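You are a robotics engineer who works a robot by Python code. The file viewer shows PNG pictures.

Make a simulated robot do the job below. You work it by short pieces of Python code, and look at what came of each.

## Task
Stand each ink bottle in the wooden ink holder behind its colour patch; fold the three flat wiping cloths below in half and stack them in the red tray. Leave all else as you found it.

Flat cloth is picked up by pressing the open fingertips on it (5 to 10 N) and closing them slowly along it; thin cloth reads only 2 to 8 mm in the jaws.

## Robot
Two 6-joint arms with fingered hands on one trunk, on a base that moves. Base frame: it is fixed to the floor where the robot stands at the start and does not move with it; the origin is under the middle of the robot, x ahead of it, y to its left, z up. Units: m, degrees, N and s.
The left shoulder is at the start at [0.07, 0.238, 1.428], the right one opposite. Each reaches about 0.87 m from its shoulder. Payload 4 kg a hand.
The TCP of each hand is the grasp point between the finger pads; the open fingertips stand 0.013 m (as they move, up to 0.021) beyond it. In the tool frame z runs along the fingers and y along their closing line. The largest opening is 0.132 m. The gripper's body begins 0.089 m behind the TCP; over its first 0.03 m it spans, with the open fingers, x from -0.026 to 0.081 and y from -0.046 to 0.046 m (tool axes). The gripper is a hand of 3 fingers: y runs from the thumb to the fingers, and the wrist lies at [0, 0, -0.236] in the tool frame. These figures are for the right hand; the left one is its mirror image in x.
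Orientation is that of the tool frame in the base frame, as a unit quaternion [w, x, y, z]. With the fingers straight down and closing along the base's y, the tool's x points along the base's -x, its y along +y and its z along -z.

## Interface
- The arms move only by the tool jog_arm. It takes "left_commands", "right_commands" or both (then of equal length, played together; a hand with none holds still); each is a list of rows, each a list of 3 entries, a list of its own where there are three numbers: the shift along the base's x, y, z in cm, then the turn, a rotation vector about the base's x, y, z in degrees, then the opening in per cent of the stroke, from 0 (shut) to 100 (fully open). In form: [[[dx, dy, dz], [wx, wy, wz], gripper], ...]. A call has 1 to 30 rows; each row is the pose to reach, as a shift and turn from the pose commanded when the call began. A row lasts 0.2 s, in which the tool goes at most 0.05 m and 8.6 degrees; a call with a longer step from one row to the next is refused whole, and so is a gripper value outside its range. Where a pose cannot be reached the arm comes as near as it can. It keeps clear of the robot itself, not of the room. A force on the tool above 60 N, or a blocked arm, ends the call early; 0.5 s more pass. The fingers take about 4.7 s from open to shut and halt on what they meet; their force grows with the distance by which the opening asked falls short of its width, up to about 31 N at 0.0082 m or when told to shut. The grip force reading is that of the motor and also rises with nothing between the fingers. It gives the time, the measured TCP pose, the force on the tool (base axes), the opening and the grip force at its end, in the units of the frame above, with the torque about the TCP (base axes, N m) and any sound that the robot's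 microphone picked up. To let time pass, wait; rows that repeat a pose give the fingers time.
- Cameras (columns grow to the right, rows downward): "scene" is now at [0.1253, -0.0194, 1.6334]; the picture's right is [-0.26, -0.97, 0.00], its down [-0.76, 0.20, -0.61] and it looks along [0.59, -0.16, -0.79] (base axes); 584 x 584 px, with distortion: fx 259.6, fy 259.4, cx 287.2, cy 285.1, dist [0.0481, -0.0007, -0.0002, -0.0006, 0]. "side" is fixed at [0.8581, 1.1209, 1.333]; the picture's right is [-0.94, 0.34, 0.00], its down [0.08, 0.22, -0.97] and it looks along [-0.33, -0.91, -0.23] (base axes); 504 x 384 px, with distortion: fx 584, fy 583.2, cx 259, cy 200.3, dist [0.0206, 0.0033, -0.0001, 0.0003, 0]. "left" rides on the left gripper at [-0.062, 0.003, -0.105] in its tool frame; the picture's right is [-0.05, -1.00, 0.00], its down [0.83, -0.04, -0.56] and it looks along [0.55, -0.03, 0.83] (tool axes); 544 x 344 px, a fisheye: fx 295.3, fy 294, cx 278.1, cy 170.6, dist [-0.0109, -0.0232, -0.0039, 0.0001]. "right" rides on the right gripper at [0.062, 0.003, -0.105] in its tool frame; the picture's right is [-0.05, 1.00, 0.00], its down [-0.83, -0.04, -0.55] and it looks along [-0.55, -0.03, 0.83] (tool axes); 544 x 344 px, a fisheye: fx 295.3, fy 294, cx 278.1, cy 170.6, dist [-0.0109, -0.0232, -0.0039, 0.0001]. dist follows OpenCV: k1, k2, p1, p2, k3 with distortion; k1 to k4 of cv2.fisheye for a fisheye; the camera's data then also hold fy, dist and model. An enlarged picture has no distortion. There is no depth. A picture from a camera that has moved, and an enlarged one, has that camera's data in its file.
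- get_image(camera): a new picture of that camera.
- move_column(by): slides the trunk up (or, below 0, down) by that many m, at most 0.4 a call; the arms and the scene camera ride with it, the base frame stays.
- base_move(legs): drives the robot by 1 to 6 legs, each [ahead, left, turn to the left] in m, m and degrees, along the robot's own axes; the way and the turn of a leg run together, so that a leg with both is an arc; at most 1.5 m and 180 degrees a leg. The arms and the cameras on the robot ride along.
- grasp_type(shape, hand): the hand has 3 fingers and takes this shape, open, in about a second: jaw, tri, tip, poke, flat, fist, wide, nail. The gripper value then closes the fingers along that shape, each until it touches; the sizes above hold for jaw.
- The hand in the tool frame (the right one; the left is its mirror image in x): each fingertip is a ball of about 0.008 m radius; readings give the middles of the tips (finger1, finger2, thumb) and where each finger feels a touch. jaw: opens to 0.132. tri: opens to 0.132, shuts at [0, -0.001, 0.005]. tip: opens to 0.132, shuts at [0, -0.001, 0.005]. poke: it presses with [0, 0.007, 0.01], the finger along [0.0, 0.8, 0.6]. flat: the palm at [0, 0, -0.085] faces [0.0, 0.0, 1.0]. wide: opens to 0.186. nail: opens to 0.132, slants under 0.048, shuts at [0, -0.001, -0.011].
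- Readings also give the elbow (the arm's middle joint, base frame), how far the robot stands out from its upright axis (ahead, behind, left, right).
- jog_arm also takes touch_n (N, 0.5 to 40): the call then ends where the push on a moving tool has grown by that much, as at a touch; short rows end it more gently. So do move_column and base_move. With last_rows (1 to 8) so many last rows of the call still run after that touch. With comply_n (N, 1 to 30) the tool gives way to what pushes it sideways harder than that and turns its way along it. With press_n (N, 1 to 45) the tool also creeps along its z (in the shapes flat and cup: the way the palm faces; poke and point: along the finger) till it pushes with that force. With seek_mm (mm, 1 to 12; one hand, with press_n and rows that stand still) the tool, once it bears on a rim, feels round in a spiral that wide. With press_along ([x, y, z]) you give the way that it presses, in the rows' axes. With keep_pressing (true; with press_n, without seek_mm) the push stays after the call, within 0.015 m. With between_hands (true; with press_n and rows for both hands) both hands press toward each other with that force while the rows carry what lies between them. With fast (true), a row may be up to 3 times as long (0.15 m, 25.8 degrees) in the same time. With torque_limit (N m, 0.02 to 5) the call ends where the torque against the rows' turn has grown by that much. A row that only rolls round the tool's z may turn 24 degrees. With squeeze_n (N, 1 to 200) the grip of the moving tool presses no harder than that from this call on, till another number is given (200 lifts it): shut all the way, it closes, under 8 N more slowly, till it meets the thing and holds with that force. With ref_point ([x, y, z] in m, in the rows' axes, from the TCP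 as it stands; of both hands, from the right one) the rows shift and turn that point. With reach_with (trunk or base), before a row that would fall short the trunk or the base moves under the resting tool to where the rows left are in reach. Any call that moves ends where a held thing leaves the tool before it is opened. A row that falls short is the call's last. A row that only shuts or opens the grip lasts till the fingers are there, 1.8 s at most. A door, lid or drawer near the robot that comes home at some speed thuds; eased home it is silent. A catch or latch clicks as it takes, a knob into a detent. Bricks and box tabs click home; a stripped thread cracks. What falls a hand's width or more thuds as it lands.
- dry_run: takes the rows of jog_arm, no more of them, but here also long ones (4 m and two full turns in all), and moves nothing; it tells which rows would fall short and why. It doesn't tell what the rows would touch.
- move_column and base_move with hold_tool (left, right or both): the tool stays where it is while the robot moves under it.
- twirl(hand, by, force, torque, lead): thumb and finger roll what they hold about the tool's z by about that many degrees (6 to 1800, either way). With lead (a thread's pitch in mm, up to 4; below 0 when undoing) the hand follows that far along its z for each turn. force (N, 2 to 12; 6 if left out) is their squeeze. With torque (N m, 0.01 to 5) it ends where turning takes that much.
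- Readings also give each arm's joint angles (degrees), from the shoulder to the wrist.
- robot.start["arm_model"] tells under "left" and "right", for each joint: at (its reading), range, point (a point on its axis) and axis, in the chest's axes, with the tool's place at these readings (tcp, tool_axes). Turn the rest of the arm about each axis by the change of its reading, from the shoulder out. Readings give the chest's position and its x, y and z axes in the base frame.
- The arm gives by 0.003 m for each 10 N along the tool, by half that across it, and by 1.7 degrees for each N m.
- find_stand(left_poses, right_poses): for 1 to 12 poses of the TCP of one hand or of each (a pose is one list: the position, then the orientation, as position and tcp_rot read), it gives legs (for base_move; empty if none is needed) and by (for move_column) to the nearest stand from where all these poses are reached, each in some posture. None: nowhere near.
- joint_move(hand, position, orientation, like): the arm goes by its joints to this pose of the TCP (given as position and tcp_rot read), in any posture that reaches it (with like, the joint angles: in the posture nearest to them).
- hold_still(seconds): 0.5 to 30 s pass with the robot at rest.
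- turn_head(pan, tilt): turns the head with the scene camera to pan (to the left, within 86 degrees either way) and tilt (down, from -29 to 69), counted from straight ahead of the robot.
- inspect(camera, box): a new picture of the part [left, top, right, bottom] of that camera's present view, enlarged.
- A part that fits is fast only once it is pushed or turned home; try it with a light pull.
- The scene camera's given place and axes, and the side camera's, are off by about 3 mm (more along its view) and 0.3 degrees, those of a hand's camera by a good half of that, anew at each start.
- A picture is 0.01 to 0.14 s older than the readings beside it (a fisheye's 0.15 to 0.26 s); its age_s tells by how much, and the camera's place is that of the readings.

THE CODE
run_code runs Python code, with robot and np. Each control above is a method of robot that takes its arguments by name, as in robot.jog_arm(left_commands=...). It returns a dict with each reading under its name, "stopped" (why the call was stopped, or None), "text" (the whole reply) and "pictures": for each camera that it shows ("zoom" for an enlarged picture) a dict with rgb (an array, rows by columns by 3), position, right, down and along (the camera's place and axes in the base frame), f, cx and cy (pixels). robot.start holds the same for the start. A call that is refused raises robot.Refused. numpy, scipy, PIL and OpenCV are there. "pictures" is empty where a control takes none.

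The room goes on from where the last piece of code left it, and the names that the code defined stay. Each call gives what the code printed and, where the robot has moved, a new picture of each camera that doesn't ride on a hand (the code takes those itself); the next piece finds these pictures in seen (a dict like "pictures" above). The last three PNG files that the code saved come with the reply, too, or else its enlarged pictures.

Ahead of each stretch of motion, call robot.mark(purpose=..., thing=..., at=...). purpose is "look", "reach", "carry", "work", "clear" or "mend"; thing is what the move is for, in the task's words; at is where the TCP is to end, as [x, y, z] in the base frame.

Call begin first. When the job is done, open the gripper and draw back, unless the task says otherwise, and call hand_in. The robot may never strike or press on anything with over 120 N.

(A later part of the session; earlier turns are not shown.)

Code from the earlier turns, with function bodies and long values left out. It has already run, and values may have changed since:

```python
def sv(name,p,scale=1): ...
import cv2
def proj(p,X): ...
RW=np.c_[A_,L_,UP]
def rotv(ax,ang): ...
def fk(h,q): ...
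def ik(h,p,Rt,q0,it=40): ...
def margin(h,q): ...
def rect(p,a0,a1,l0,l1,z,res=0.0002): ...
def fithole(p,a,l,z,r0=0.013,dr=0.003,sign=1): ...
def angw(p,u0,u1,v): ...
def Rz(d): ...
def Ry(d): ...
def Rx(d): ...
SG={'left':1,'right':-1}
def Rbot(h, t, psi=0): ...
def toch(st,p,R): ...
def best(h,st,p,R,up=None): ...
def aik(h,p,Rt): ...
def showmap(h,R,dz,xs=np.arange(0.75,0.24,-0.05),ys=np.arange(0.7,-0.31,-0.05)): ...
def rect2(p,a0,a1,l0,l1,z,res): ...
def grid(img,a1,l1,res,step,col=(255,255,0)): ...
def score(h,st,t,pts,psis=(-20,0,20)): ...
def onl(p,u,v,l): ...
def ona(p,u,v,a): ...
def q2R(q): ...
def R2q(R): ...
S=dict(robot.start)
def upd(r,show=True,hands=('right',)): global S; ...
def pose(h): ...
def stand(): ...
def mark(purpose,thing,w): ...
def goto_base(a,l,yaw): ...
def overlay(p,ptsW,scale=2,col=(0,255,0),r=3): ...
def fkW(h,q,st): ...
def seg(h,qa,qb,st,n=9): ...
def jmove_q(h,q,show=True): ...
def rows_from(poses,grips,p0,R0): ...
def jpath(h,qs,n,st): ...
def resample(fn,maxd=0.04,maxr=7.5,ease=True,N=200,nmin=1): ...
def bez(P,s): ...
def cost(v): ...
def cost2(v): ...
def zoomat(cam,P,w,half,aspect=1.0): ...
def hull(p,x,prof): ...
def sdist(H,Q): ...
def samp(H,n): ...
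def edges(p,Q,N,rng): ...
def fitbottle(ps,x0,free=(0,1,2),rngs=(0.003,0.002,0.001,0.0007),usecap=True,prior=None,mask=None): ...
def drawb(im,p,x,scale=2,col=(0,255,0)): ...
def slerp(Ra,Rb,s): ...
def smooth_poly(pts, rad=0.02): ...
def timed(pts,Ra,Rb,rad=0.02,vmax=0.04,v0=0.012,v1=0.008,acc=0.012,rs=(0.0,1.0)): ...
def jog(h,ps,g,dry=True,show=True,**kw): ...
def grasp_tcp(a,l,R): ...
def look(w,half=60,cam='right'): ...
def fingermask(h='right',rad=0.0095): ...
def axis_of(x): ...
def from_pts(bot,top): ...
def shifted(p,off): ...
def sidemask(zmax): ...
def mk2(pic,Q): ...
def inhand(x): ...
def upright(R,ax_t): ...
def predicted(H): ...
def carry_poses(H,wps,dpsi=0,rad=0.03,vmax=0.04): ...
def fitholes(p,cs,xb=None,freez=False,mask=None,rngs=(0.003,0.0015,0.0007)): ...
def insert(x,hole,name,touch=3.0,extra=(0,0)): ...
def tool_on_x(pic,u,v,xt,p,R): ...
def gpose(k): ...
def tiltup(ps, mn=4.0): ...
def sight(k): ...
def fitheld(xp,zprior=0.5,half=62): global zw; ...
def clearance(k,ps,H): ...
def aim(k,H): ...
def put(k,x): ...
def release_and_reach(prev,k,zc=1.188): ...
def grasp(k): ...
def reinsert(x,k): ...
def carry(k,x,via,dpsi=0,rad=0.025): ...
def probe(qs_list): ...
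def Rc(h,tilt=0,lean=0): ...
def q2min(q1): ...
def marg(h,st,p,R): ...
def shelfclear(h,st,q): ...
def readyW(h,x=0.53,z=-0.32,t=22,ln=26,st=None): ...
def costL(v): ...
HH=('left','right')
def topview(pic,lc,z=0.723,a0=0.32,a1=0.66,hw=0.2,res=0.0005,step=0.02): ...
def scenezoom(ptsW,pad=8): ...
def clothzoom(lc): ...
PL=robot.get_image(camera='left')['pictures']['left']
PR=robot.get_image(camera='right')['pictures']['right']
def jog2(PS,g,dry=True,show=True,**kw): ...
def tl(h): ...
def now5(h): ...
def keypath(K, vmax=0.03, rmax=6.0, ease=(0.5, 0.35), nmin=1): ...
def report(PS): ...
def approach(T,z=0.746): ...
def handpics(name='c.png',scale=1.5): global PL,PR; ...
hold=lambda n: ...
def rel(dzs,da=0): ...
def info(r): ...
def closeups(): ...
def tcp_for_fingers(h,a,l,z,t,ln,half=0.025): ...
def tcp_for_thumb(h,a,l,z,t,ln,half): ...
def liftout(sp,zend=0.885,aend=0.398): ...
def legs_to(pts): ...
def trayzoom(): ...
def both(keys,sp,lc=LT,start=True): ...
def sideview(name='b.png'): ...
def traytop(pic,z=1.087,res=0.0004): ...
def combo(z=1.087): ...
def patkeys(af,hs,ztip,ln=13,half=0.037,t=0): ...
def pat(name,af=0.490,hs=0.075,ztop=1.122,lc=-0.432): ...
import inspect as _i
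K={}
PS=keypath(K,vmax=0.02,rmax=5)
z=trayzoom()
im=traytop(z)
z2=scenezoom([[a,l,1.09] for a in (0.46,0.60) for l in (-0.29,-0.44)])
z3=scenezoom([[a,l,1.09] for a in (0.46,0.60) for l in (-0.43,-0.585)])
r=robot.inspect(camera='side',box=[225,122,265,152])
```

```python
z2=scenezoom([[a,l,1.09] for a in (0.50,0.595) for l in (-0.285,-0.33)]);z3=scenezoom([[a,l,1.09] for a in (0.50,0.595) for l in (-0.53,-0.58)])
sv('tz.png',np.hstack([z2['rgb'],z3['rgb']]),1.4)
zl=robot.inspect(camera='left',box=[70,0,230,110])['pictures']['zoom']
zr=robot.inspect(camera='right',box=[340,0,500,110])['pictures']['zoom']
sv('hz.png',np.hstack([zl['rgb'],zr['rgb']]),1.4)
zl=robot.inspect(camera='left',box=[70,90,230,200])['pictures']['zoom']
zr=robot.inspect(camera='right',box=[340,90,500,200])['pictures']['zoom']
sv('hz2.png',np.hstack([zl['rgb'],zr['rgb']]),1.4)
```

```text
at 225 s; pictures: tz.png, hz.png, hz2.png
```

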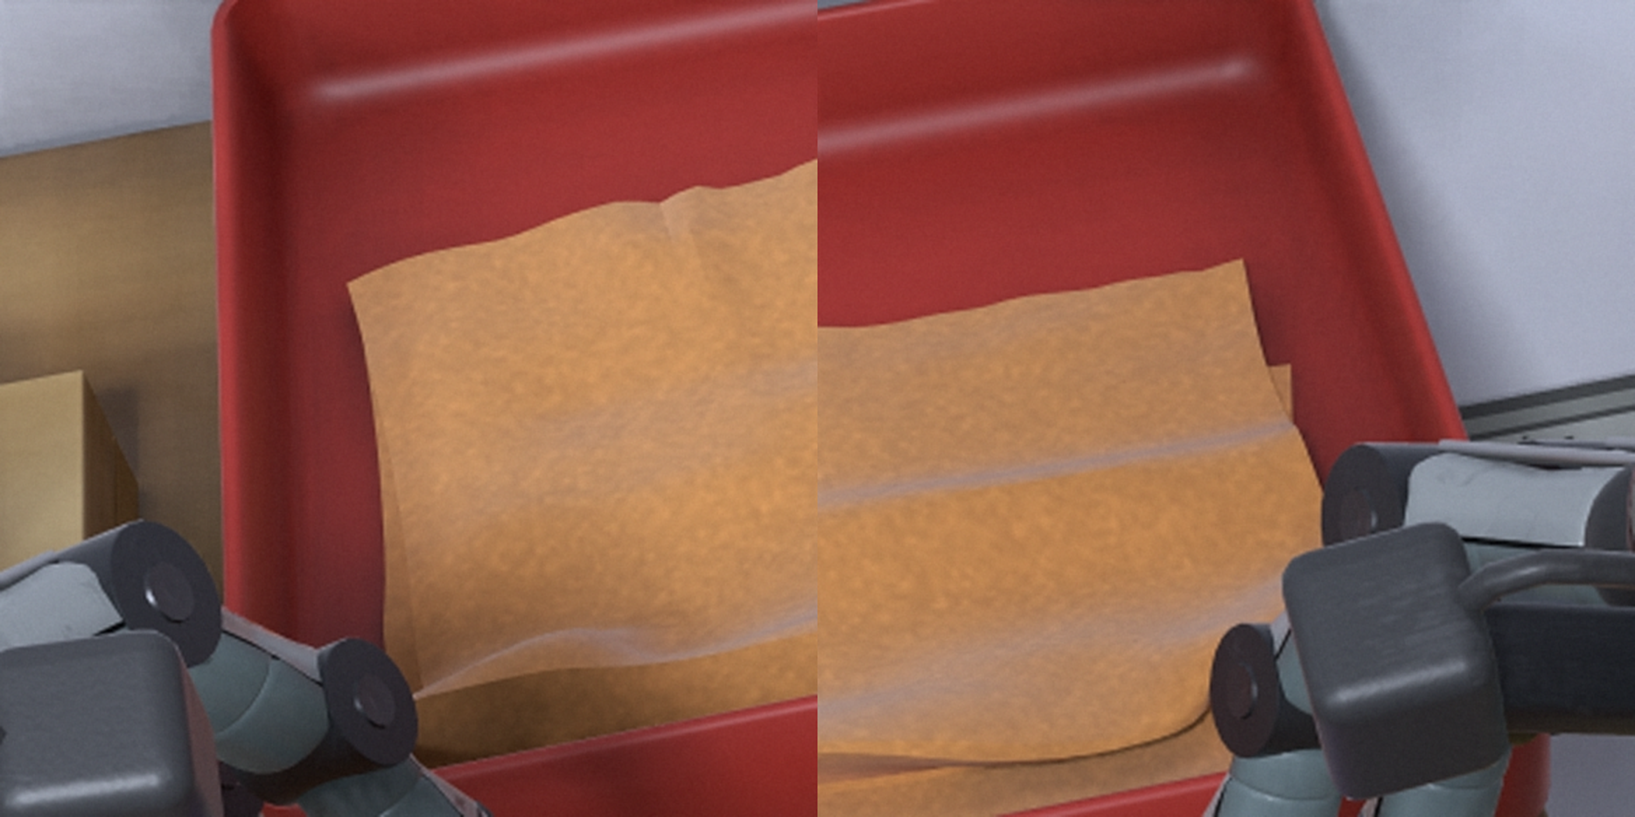

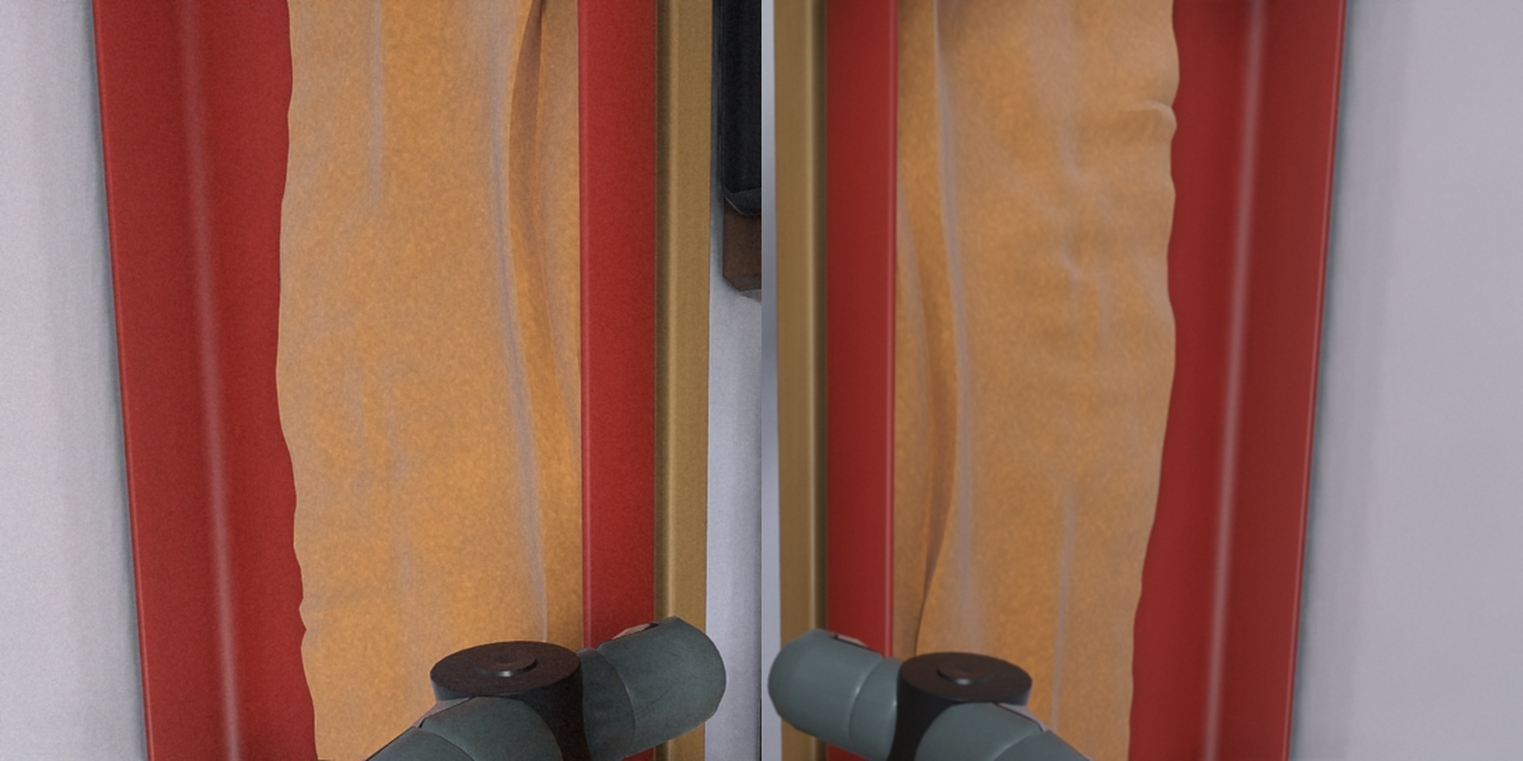

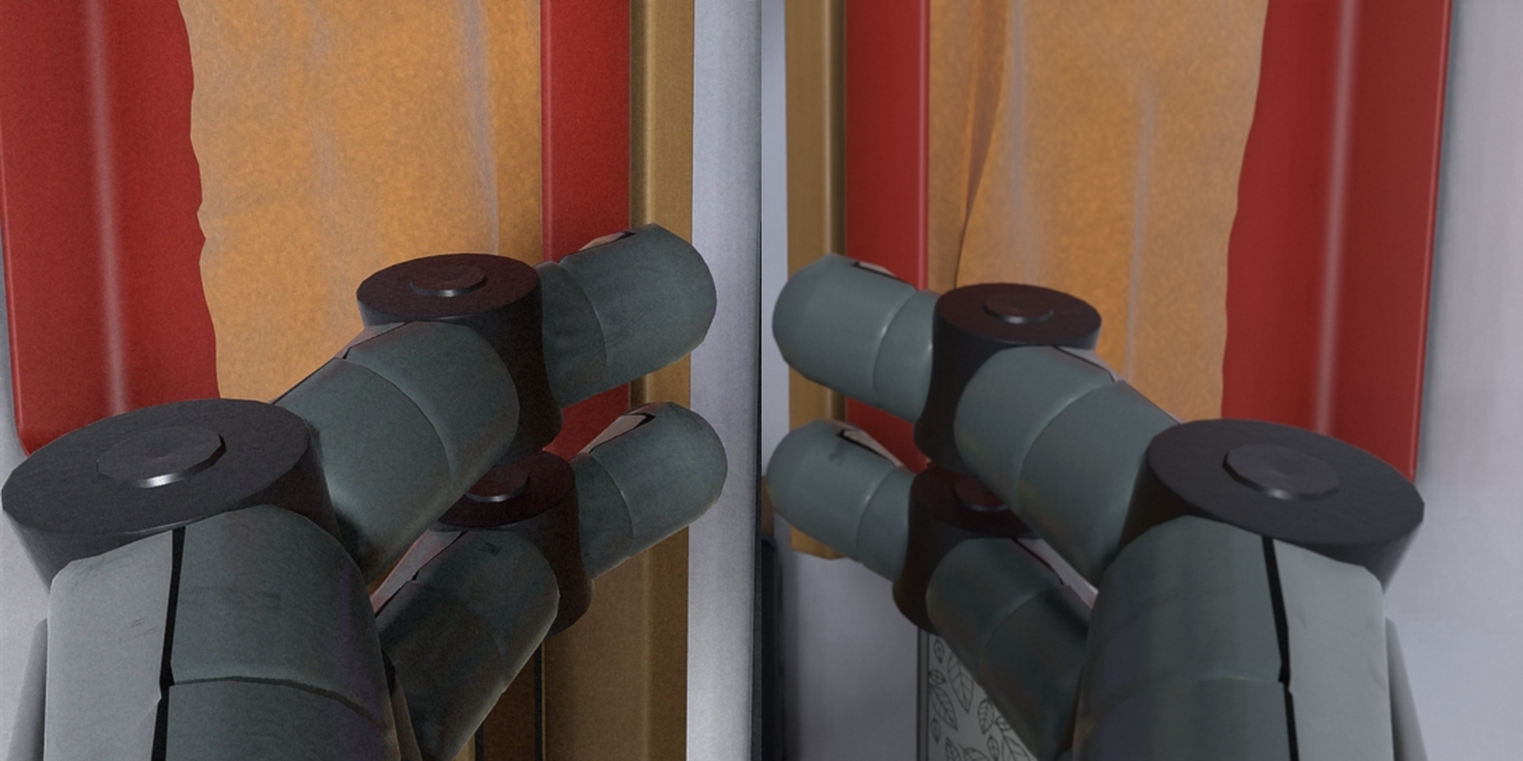

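```python
r=robot.inspect(camera='side',box=[262,50,342,135]);zs=r['pictures']['zoom']
# rectify on plane l = left hand
l0=pose('left')[0][1]
aa=np.arange(0.45,0.22,-0.0003);zz=np.arange(1.33,1.13,-0.0003)
A,Z=np.meshgrid(aa,zz);P=np.c_[A.ravel(),np.full(A.size,l0),Z.ravel()]@RW.T
uv=proj(zs,P).reshape(A.shape+(2,)).astype(np.float32)
im=cv2.remap(zs['rgb'],uv[...,0],uv[...,1],cv2.INTER_LINEAR).copy()
for a in np.arange(0.44,0.22,-0.02):
    x=int((0.45-a)/0.0003);cv2.line(im,(x,0),(x,im.shape[0]),(255,255,0),1);cv2.putText(im,'%.2f'%a,(x+2,12),0,0.4,(255,255,255))
for z in np.arange(1.32,1.13,-0.02):
    y=int((1.33-z)/0.0003);cv2.line(im,(0,y),(im.shape[1],y),(255,255,0),1);cv2.putText(im,'%.2f'%z,(2,y-2),0,0.4,(255,255,255))
sv('s.png',im,1.3)
for a0 in (-0.20,-0.18,-0.16,-0.14):
    st=(a0,-0.433,0,1.4874);print('a0',a0)
    for a,z,t,ln in [(0.606,1.21,38,0),(0.606,1.19,42,0),(0.55,1.15,38,0),(0.50,1.135,38,0),(0.50,1.135,38,8),(0.50,1.127,30,0),(0.47,1.14,38,5),(0.44,1.16,35,12)]:
        print('   ',(a,z,t,ln),round(marg('left',st,np.array([a,-0.433+0.108,z]),Rc('left',t,ln))[0]))
```

```text
a0 -0.2
    (0.606, 1.21, 38, 0) 10
    (0.606, 1.19, 42, 0) 10
    (0.55, 1.15, 38, 0) 0
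    (0.5, 1.135, 38, 0) -12
    (0.5, 1.135, 38, 8) -3
    (0.5, 1.127, 30, 0) -5
    (0.47, 1.14, 38, 5) -14
    (0.44, 1.16, 35, 12) -9
a0 -0.18
    (0.606, 1.21, 38, 0) 9
    (0.606, 1.19, 42, 0) 6
    (0.55, 1.15, 38, 0) -5
    (0.5, 1.135, 38, 0) -17
    (0.5, 1.135, 38, 8) -8
    (0.5, 1.127, 30, 0) -10
    (0.47, 1.14, 38, 5) -19
    (0.44, 1.16, 35, 12) -13
a0 -0.16
    (0.606, 1.21, 38, 0) 5
    (0.606, 1.19, 42, 0) 1
    (0.55, 1.15, 38, 0) -10
    (0.5, 1.135, 38, 0) -23
    (0.5, 1.135, 38, 8) -12
    (0.5, 1.127, 30, 0) -16
    (0.47, 1.14, 38, 5) -23
    (0.44, 1.16, 35, 12) -17
a0 -0.14
    (0.606, 1.21, 38, 0) 0
    (0.606, 1.19, 42, 0) -4
    (0.55, 1.15, 38, 0) -15
    (0.5, 1.135, 38, 0) -28
    (0.5, 1.135, 38, 8) -16
    (0.5, 1.127, 30, 0) -21
    (0.47, 1.14, 38, 5) -28
    (0.44, 1.16, 35, 12) -21
at 225 s; pictures: s.png
```

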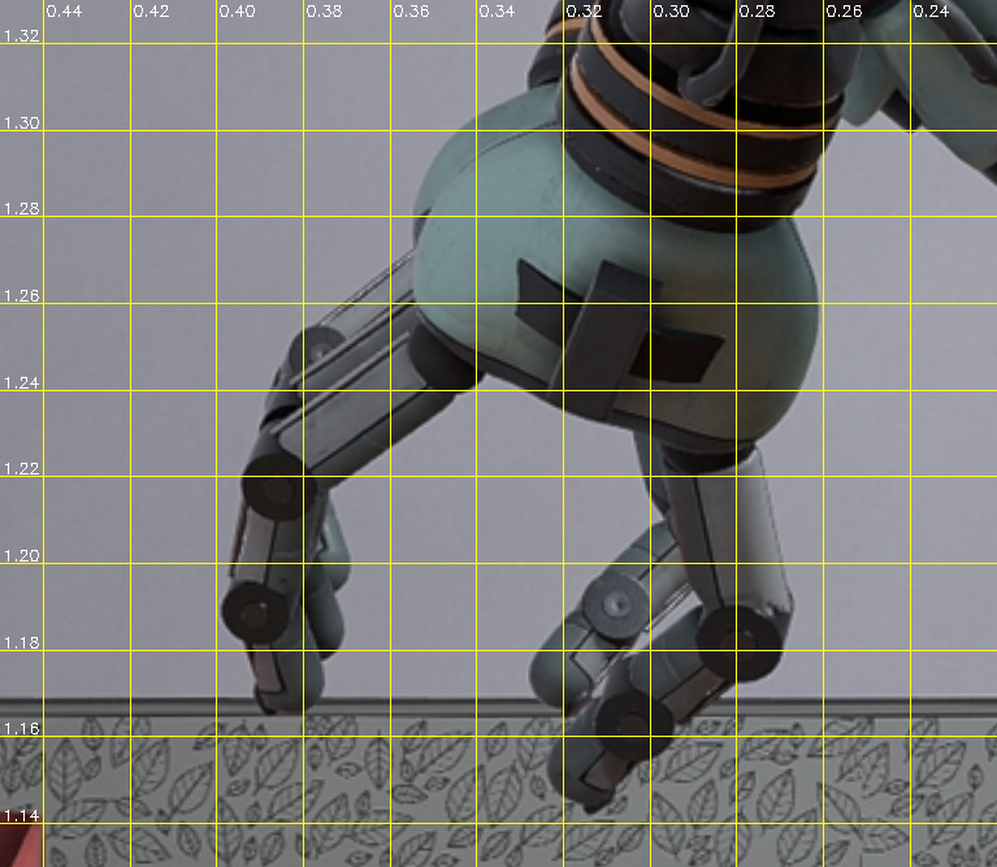

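```python
for cz in (1.4874,1.45,1.41):
    st=(-0.18,-0.433,0,cz);print('cz',cz)
    for a,z,t in [(0.606,1.21,38),(0.55,1.15,36),(0.505,1.13,35),(0.505,1.125,28),(0.505,1.115,20),(0.47,1.14,28),(0.44,1.16,25)]:
        print('   ',(a,z,t),[round(marg('left',st,np.array([a,-0.433+0.108,z]),Rc('left',t,ln))[0]) for ln in (0,5,10,15,20,25)])
st=(-0.18,-0.433,0,1.4874)
print(marg('left',st,np.array([0.505,-0.325,1.125]),Rc('left',28,5)))
```

```text
cz 1.4874
    (0.606, 1.21, 38) [9, 11, 13, 15, 18, 20]
    (0.55, 1.15, 36) [-3, 2, 7, 12, 17, 19]
    (0.505, 1.13, 35) [-14, -8, -2, 4, 10, 16]
    (0.505, 1.125, 28) [-7, -2, 3, 8, 14, 19]
    (0.505, 1.115, 20) [0, 5, 9, 14, 17, 19]
    (0.47, 1.14, 28) [-17, -11, -5, 2, 8, 15]
    (0.44, 1.16, 25) [-22, -16, -9, -2, 6, 12]
cz 1.45
    (0.606, 1.21, 38) [9, 11, 13, 15, 18, 20]
    (0.55, 1.15, 36) [-3, 2, 7, 12, 17, 19]
    (0.505, 1.13, 35) [-14, -8, -2, 4, 11, 17]
    (0.505, 1.125, 28) [-7, -2, 3, 9, 15, 19]
    (0.505, 1.115, 20) [0, 5, 10, 14, 17, 19]
    (0.47, 1.14, 28) [-17, -11, -4, 3, 9, 16]
    (0.44, 1.16, 25) [-22, -15, -8, 0, 7, 14]
cz 1.41
    (0.606, 1.21, 38) [8, 11, 13, 15, 18, 20]
    (0.55, 1.15, 36) [-2, 3, 8, 14, 16, 19]
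    (0.505, 1.13, 35) [-13, -8, -1, 5, 12, 18]
    (0.505, 1.125, 28) [-7, -1, 4, 10, 16, 19]
    (0.505, 1.115, 20) [1, 6, 11, 14, 17, 19]
    (0.47, 1.14, 28) [-16, -9, -3, 4, 11, 17]
    (0.44, 1.16, 25) [-20, -13, -6, 1, 8, 9]
(np.float64(-2.3856645824383094), array([ 34.8906, -14.66  ,   0.    ,  75.006 ,  -9.6471, -82.0794,   3.1063]))
at 225 s; pictures: none, as the robot has not moved
```

```python
s0=stand()
for cz in (1.19,1.168,1.14,1.11):
  for a0 in (s0[0],-0.16):
    st=(a0,s0[1],s0[2],cz);o=[]
    for h in HH:
        for a,z,t,ln in [(0.485,0.74,0,0),(0.483,0.78,15,15),(0.447,0.85,24,23),(0.398,0.885,24,26)]:
            m,q=marg(h,st,np.array([a,-0.404+SG[h]*0.11,z]),Rc(h,t,ln));o.append((round(m),round(shelfclear(h,st,q)*1000) if q is not None else None))
    print(cz,round(a0,3),o)
zc=clothzoom(-0.404);sv('c.png',topview(zc,-0.404),1.2)
```

```text
1.19 -0.18 [(-99, None), (18, 15), (20, 41), (13, 74), (-99, None), (8, 14), (3, 41), (-1, 74)]
1.19 -0.16 [(10, 27), (16, 15), (18, 41), (11, 74), (0, 22), (4, 15), (-1, 41), (-4, 74)]
1.168 -0.18 [(-4, 23), (18, 15), (18, 41), (10, 74), (-99, None), (8, 14), (4, 41), (0, 74)]
1.168 -0.16 [(13, 30), (17, 15), (16, 41), (8, 74), (8, 28), (4, 15), (0, 41), (-4, 74)]
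1.14 -0.18 [(7, 29), (18, 15), (14, 41), (6, 74), (-7, 24), (8, 15), (4, 41), (1, 74)]
1.14 -0.16 [(13, 32), (17, 15), (12, 41), (4, 74), (8, 31), (4, 15), (1, 41), (-3, 74)]
1.11 -0.18 [(13, 32), (16, 15), (10, 41), (2, 74), (4, 30), (8, 15), (6, 41), (1, 74)]
1.11 -0.16 [(12, 32), (13, 15), (8, 41), (0, 74), (7, 32), (4, 15), (2, 41), (-1, 74)]
at 225 s; pictures: c.png
```

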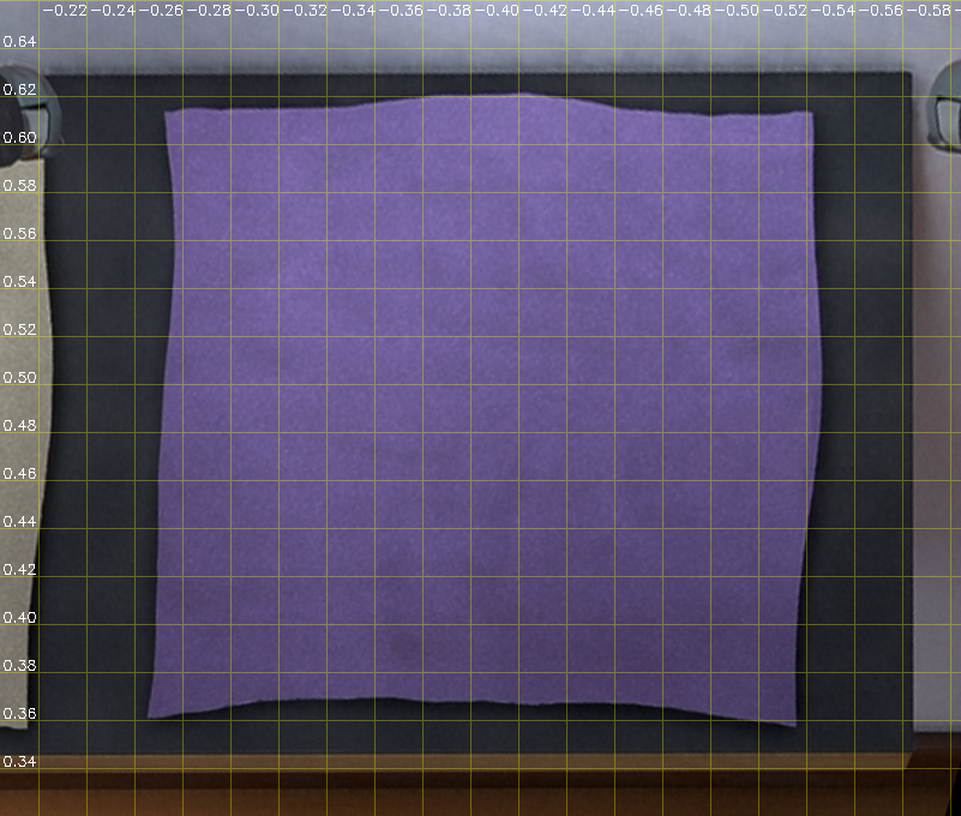

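```python
mark('reach','purple wiping cloth',[0.487,-0.299,0.746])
r=upd(robot.base_move(legs=legs_to([(-0.155,-0.409)])));print(stand(),S['stands out'])
assert S['stands out'][0]+stand()[0]<0.445
r=upd(robot.move_column(by=-0.32));print(stand())
zc=clothzoom(-0.409);sv('c.png',topview(zc,-0.409),1.2)
handpics('h.png')
```

```text
t 226.4 stopped None
  right W [ 0.3828 -0.5174  1.1666] F [-0.3  0.2  0.4] w 0.0528 gf 0.2 q [16.5, -6.1, 0.0, 112.8, 20.6, -106.6, 5.5]
(np.float64(-0.14802157219808865), np.float64(-0.4088372098574273), np.float64(0.34311202964160675), np.float64(1.4874)) [0.59, 0.27, 0.3, 0.3]
t 230.8 stopped None
  right W [ 0.3787 -0.5194  0.8496] F [0.  0.2 0.2] w 0.0528 gf 0.0 q [16.7, -6.1, 0.0, 112.9, 20.7, -106.8, 5.6]
(np.float64(-0.15320420789671713), np.float64(-0.4114716523440461), np.float64(0.33032951128677907), np.float64(1.1672))
at 231 s; pictures: scene, side, c.png, h.png
```

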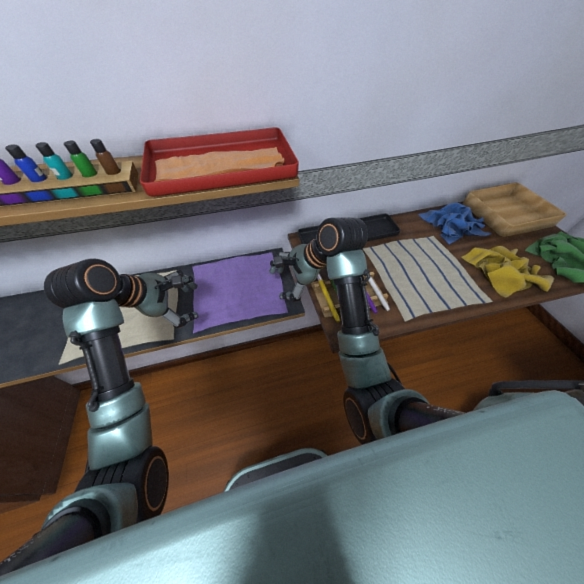

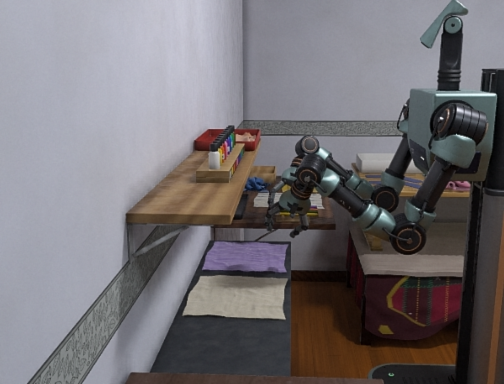

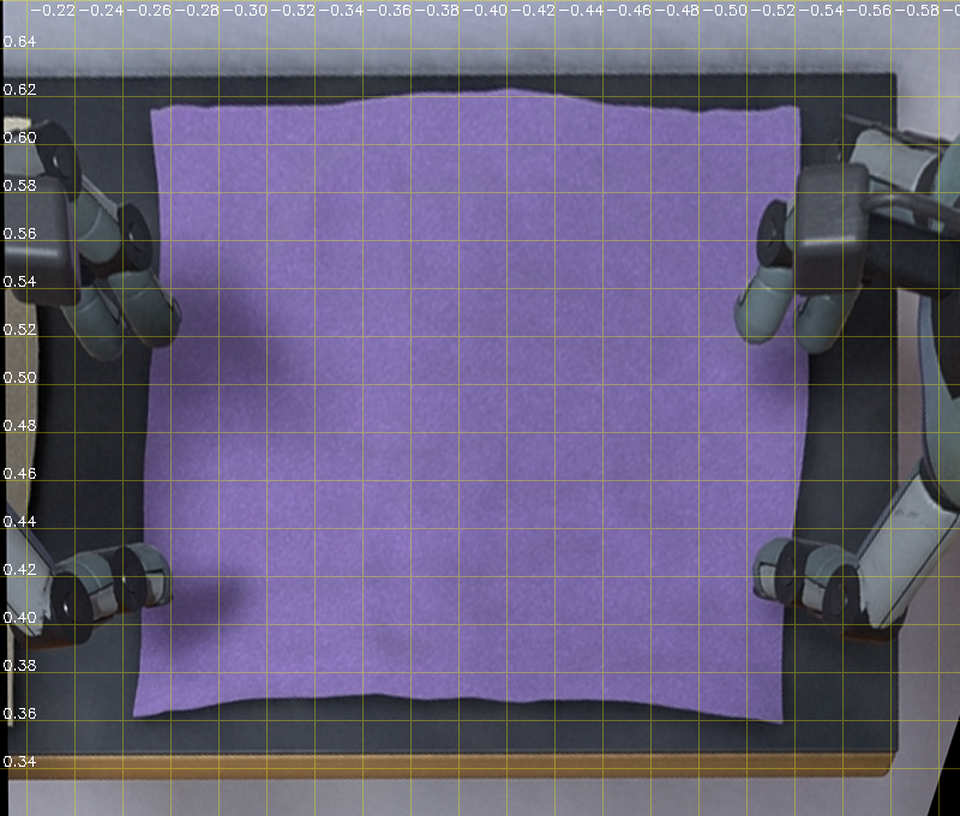

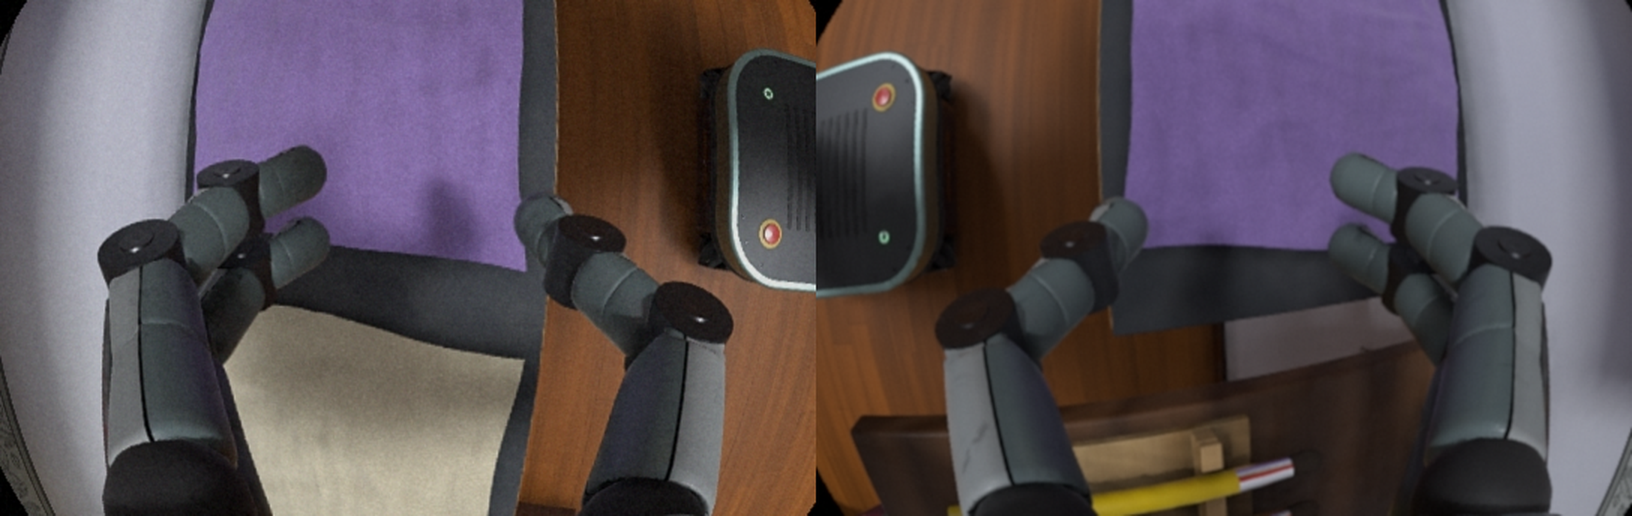

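```python
T={'left':(0.490,-0.295),'right':(0.487,-0.520)}
PS=approach(T);report(PS)
mark('reach','purple wiping cloth',[0.490,-0.295,0.746])
r=jog2(PS,40);info(r)
handpics('h.png')
sv('c.png',np.hstack([topview(PL,-0.33,hw=0.1),topview(PR,-0.485,hw=0.1)]),1.2)
```

```text
left margin [7, 5, 2, 3, 4, 8, 11, 11] shelf mm [90, 70, 49, 25, 12, 10, 17, 24]
right margin [6, 4, 1, 2, 4, 7, 9, 10] shelf mm [88, 69, 49, 25, 12, 10, 17, 25]
t 233.1 stopped None
  left W [ 0.4905 -0.2954  0.7451] F [ 0.4 -0.5  0.4] w 0.053 gf 0.1 q [51.1, -12.6, 0.0, 41.8, -8.1, -93.5, 8.9]
  right W [ 0.4879 -0.5202  0.7436] F [0.2 0.3 0. ] w 0.0528 gf 0.0 q [49.7, -12.8, 0.0, 44.0, -8.6, -94.2, 9.6]
    left err mm [ 0.5 -0.4 -0.9] deg [ 0.1  0.1 -0.1] rows 8
    right err mm [ 0.9 -0.2 -2.4] deg [-0.2 -0.  -0.1] rows 8
['left_fingertips: [[-0.0119, 0.0348, 0.0047], [0.0122, 0.0344, 0.0062], [-0.0004, -0.0359, 0.0038]]', 'right_fingertips: [[0.0118, 0.0344, 0.005], [-0.0119, 0.0353, 0.005], [-0.0008, -0.0351, 0.0037]]']
at 233 s; pictures: scene, side, h.png, c.png
```

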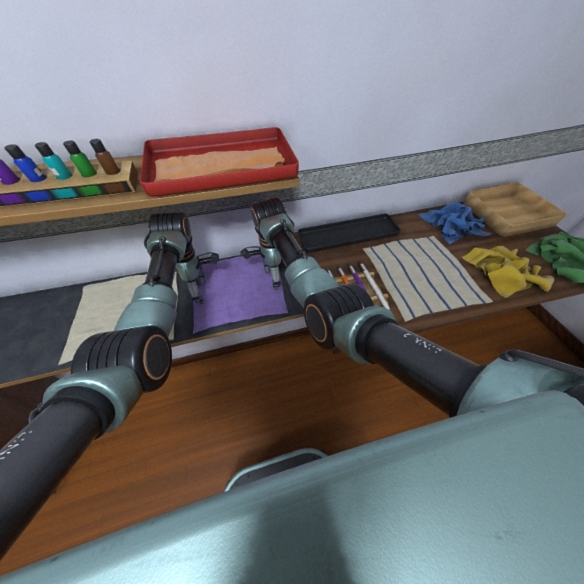

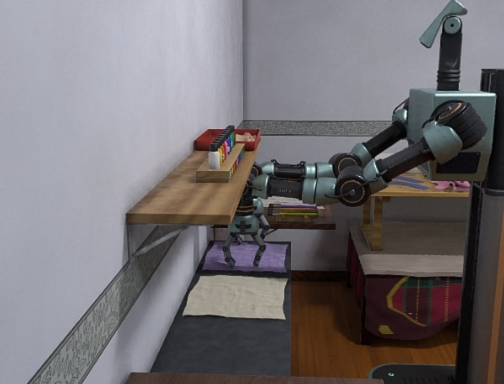

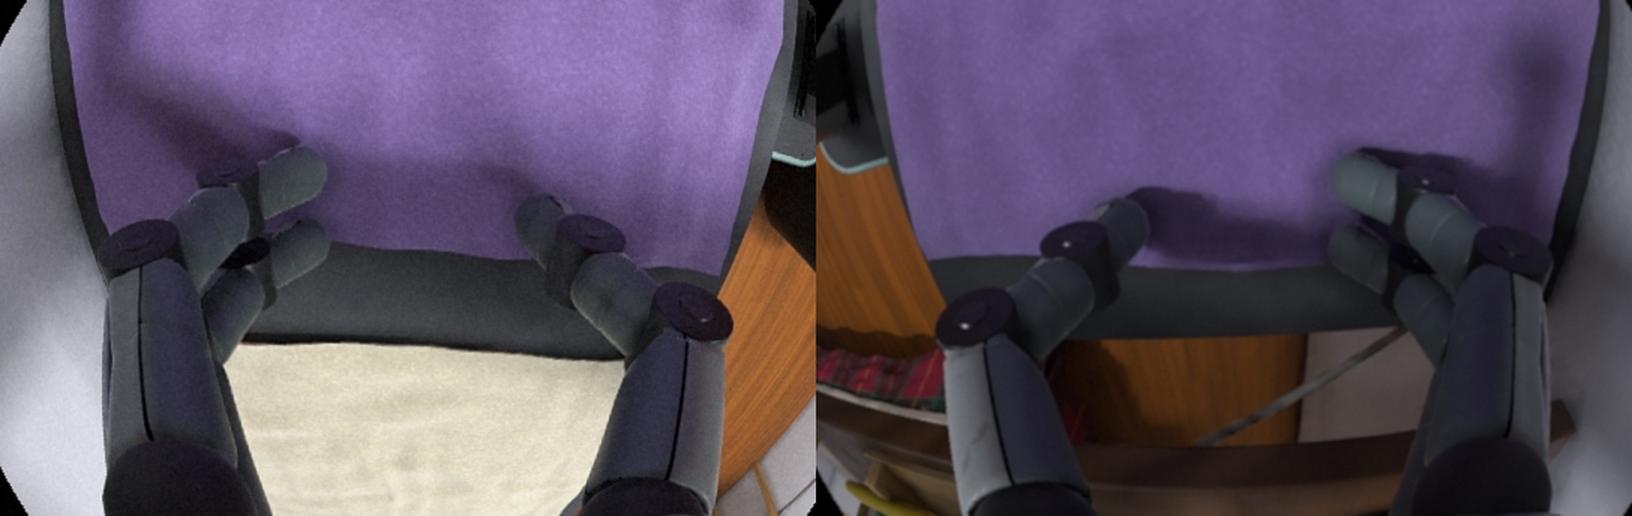

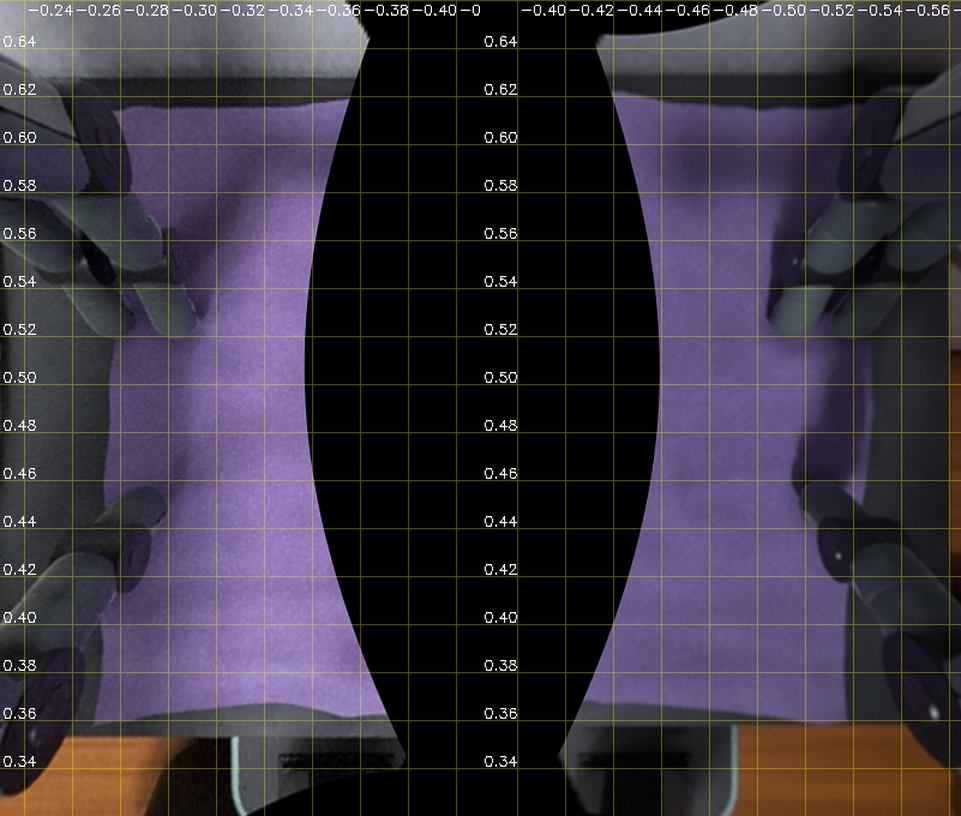

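```python
mark('work','purple wiping cloth',[0.490,-0.297,0.735])
PS=hold(5);p,R=pose('left');PS['left']=[(p+[-0.001,-0.002,0],R)]*5
r=jog2(PS,40,dry=False,press_n=9,keep_pressing=True);info(r)
gs=np.arange(36,19,-4)
r=jog2(hold(len(gs)),gs,dry=False,press_n=9,keep_pressing=True);info(r)
handpics('h.png')
```

```text
t 234.6 stopped None
  left W [ 0.4903 -0.2976  0.7348] F [ 0.2 -0.5  9.3] w 0.0535 gf 0.1 q [51.6, -12.6, 0.0, 38.6, -8.0, -90.5, 9.4]
  right W [ 0.4889 -0.5203  0.7354] F [-0.5 -0.3  8.2] w 0.0528 gf 0.0 q [50.1, -12.7, 0.0, 41.4, -8.5, -91.6, 9.9]
    left err mm [  0.7  -0.2 -10.3] deg [ 0.2 -0.4 -0. ] rows 5
    right err mm [ 0.9 -0.1 -8.2] deg [-0.1 -0.6  0. ] rows 5
['left_mean force: [0.03, -0.44, 4.76]', 'left_still pressing with: 9', 'left_fingertips: [[-0.0118, 0.0339, 0.0049], [0.0119, 0.0347, 0.0045], [-0.0004, -0.0359, 0.0038]]', 'right_mean force: [-0.32, -0.34, 4.94]', 'right_still pressing with: 9', 'right_fingertips: [[0.0118, 0.0344, 0.005], [-0.0118, 0.0351, 0.0047], [-0.0006, -0.0362, 0.0038]]']
t 235.8 stopped stopped in row 2 (left hand): the held thing left the tool; the commanded pose is now the measured one
  left W [ 0.492  -0.2972  0.7351] F [-1.4 -0.5  6.2] w 0.0401 gf 0.0 q [51.4, -12.6, 0.0, 39.3, -8.1, -90.7, 9.3]
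  right W [ 0.492  -0.5211  0.7343] F [0.4 0.4 0.3] w 0.0206 gf 11.9 q [50.2, -12.6, 0.0, 41.3, -8.6, -91.2, 9.8]
    left err mm [1.8 0.4 0.3] deg [-0.  -0.3 -0. ] rows 5
    right err mm [ 3.1 -0.7 -1.1] deg [-0.1 -0.2  0.1] rows 5
['left_mean force: [3.21, -2.16, 5.67]', 'left_fingertips: [[-0.013, 0.0286, 0.0053], [0.0119, 0.0266, 0.0046], [-0.0001, -0.0283, 0.0042]]', 'right_mean force: [4.03, -1.22, 6.89]', 'right_fingertips: [[0.0119, 0.0133, 0.0033], [-0.0122, 0.0132, 0.0019], [-0.0004, -0.0113, -0.0004]]']
at 236 s; pictures: scene, side, h.png
```

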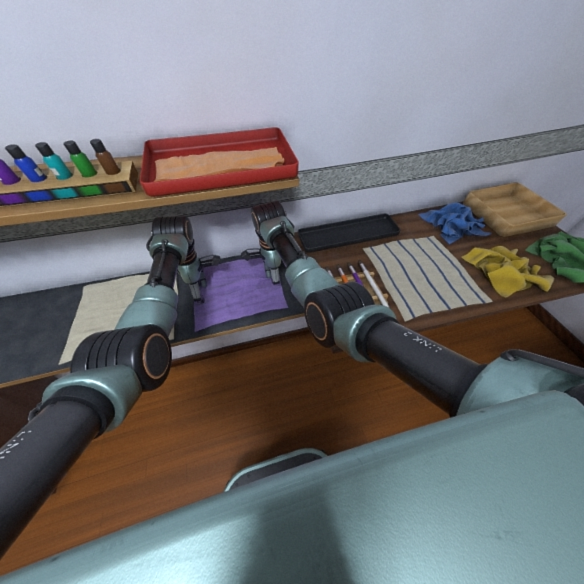

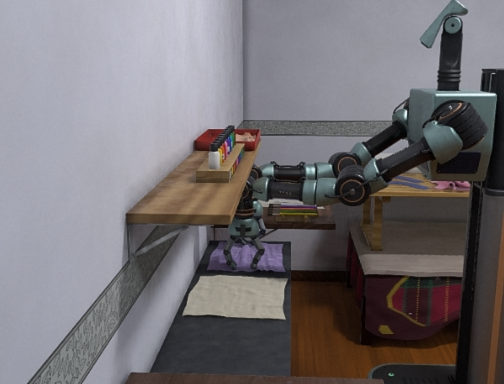

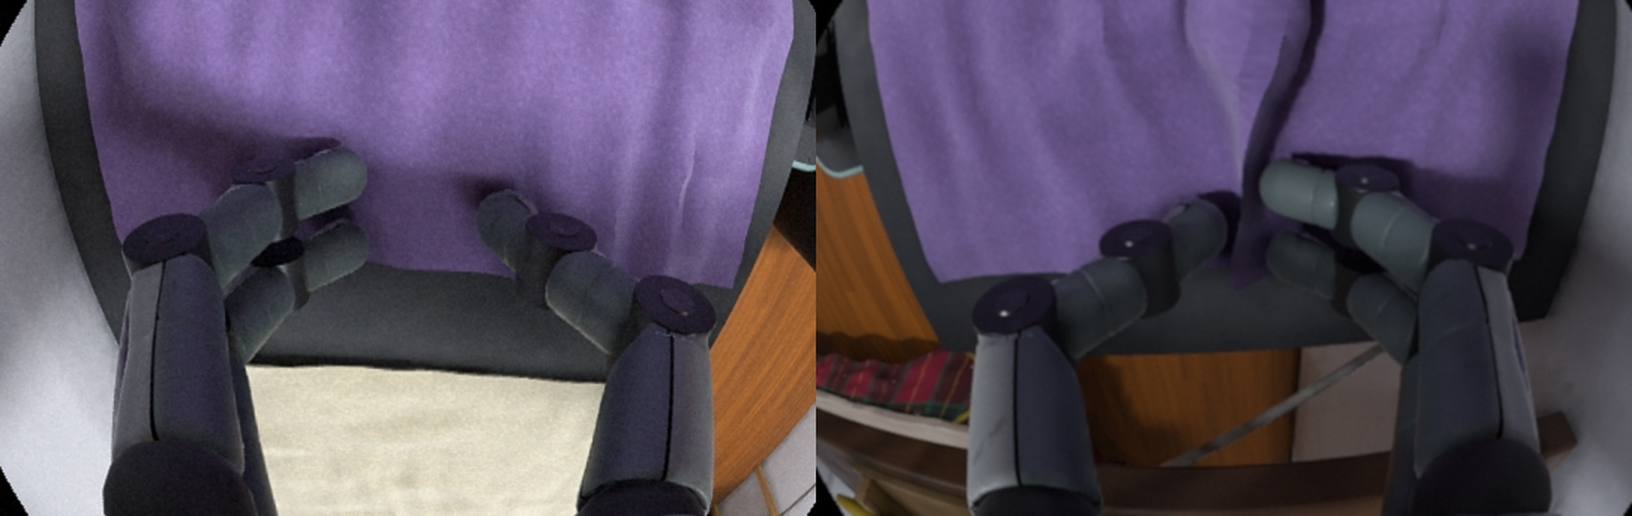

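```python
sv('c.png',np.hstack([topview(PL,-0.33,hw=0.1),topview(PR,-0.485,hw=0.1)]),1.2)
zc=clothzoom(-0.409);sv('c2.png',topview(zc,-0.409),1.2)
print(r['text'])
```

```text
t: 235.8
left_position: [0.3368, -0.4658, 0.7351]
left_tcp_rot: [0.003, 0.834, 0.551, 0.004]
left_wrist_force: [-1.5, 0.1, 6.2]
left_mean force: [3.21, -2.16, 5.67]
left_moment: [0.09, 0.02, 0.0]
left_width: 0.0401
left_grasp_force: 0.0
left_shape: jaw
left_fingertips: [[-0.013, 0.0286, 0.0053], [0.0119, 0.0266, 0.0046], [-0.0001, -0.0283, 0.0042]]
left_joint angles: [51.4, -12.6, 0.0, 39.3, -8.1, -90.7, 9.3]
left_elbow: [0.068, -0.292, 0.996]
right_position: [0.2493, -0.6719, 0.7343]
right_tcp_rot: [0.008, 0.834, 0.552, 0.001]
right_wrist_force: [0.5, 0.2, 0.3]
right_mean force: [4.03, -1.22, 6.89]
right_moment: [-0.04, 0.08, 0.01]
right_width: 0.0206
right_grasp_force: 11.9
right_shape: jaw
right_fingertips: [[0.0119, 0.0133, 0.0033], [-0.0122, 0.0132, 0.0019], [-0.0004, -0.0113, -0.0004]]
right_joint angles: [50.2, -12.6, 0.0, 41.3, -8.6, -91.2, 9.8]
right_elbow: [-0.065, -0.6, 0.99]
left joints allow a turn about the tool's z of: [180.0, -160.0]
right joints allow a turn about the tool's z of: [160.0, -180.0]
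trunk travel left (down, up): [-0.613, 0.327]
robot x, y, heading: [-0.3058, -0.3165, -22.7]
stands out: [0.71, 0.27, 0.3, 0.3]
chest position: [-0.3015, -0.3192, 1.1671]
chest axes: [[0.9228, -0.3854, -0.0027], [0.3854, 0.9228, 0.0002], [0.0024, -0.0012, 1.0]]
head pan, tilt: [-14.9, 52.0]
stopped in row 2 (left hand): the held thing left the tool; the commanded pose is now the measured one
at 236 s; pictures: c.png, c2.png
```

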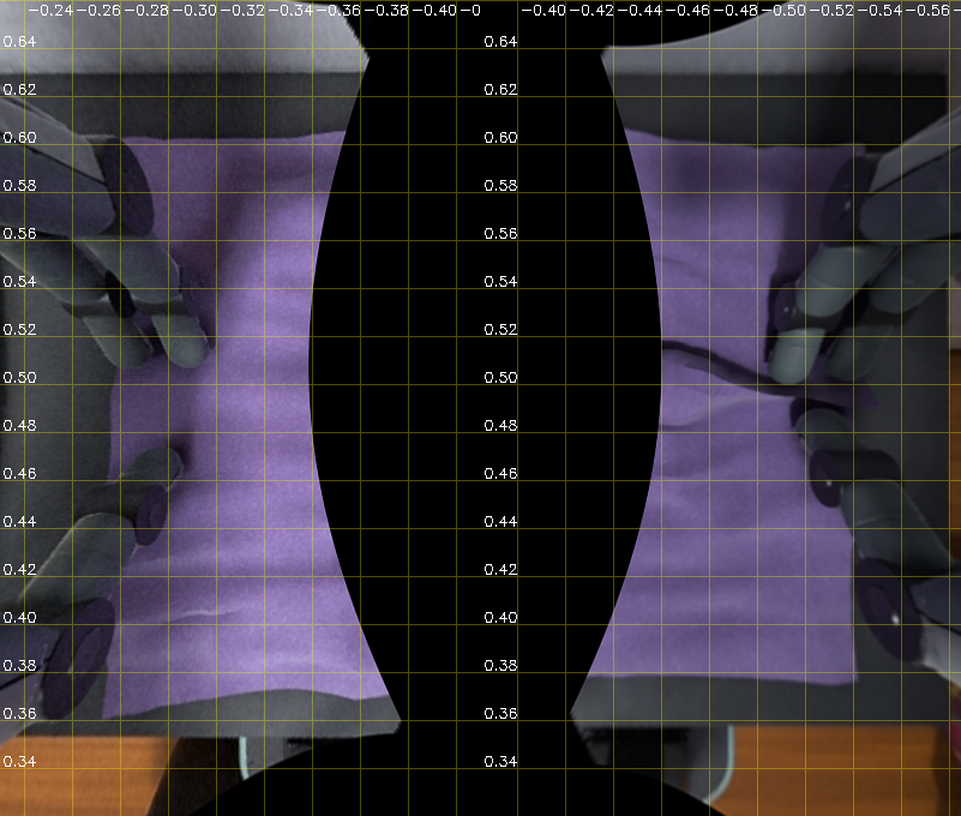

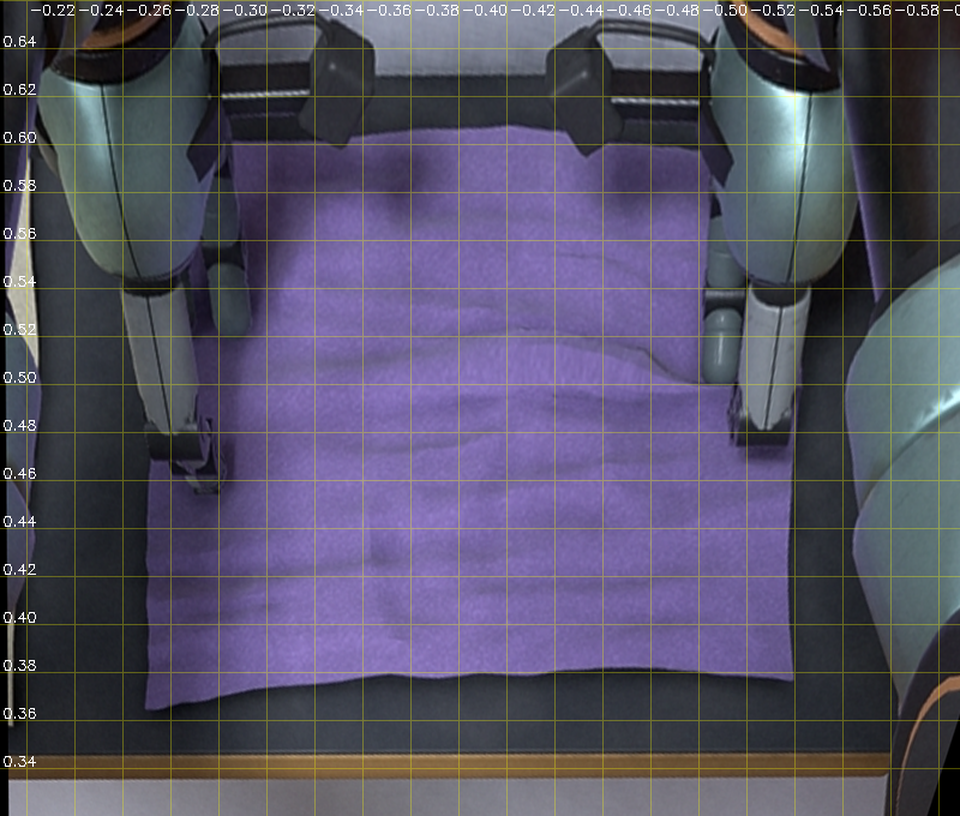

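```python
gl=np.array([30,28,26,23,20,17]);gr=np.array([8,0,0,0,0,0])
r=jog2(hold(6),{'left':gl,'right':gr},dry=False,press_n=9,keep_pressing=True);info(r)
handpics('h.png')
```

```text
t 240.3 stopped stopped in row 3 (left hand): the held thing left the tool; the commanded pose is now the measured one
  left W [ 0.4941 -0.2974  0.7352] F [-1.1 -0.8  6.5] w 0.0341 gf 0.1 q [51.9, -12.6, 0.0, 38.4, -7.9, -90.1, 9.4]
  right W [ 0.494  -0.5206  0.7338] F [-0.1  0.5  1. ] w 0.006 gf 30.7 q [50.7, -12.6, 0.0, 40.4, -8.6, -90.5, 10.0]
    left err mm [ 2.  -0.2  0.1] deg [-0.1 -0.2 -0. ] rows 6
    right err mm [ 2.   0.5 -0.5] deg [ 0.  -0.4 -0.1] rows 6
['left_mean force: [0.61, -0.91, 6.23]', 'left_fingertips: [[-0.012, 0.024, 0.0051], [0.0119, 0.0266, 0.0046], [0.0, -0.0269, 0.0037]]', 'left_touch: [-, -, [0.0, -0.0299, 0.0153]]', 'right_mean force: [0.93, -1.14, 8.55]', 'right_fingertips: [[0.0122, 0.0048, 0.0027], [-0.0121, 0.0062, 0.0023], [0.0007, -0.0059, 0.0013]]']
at 240 s; pictures: scene, side, h.png
```

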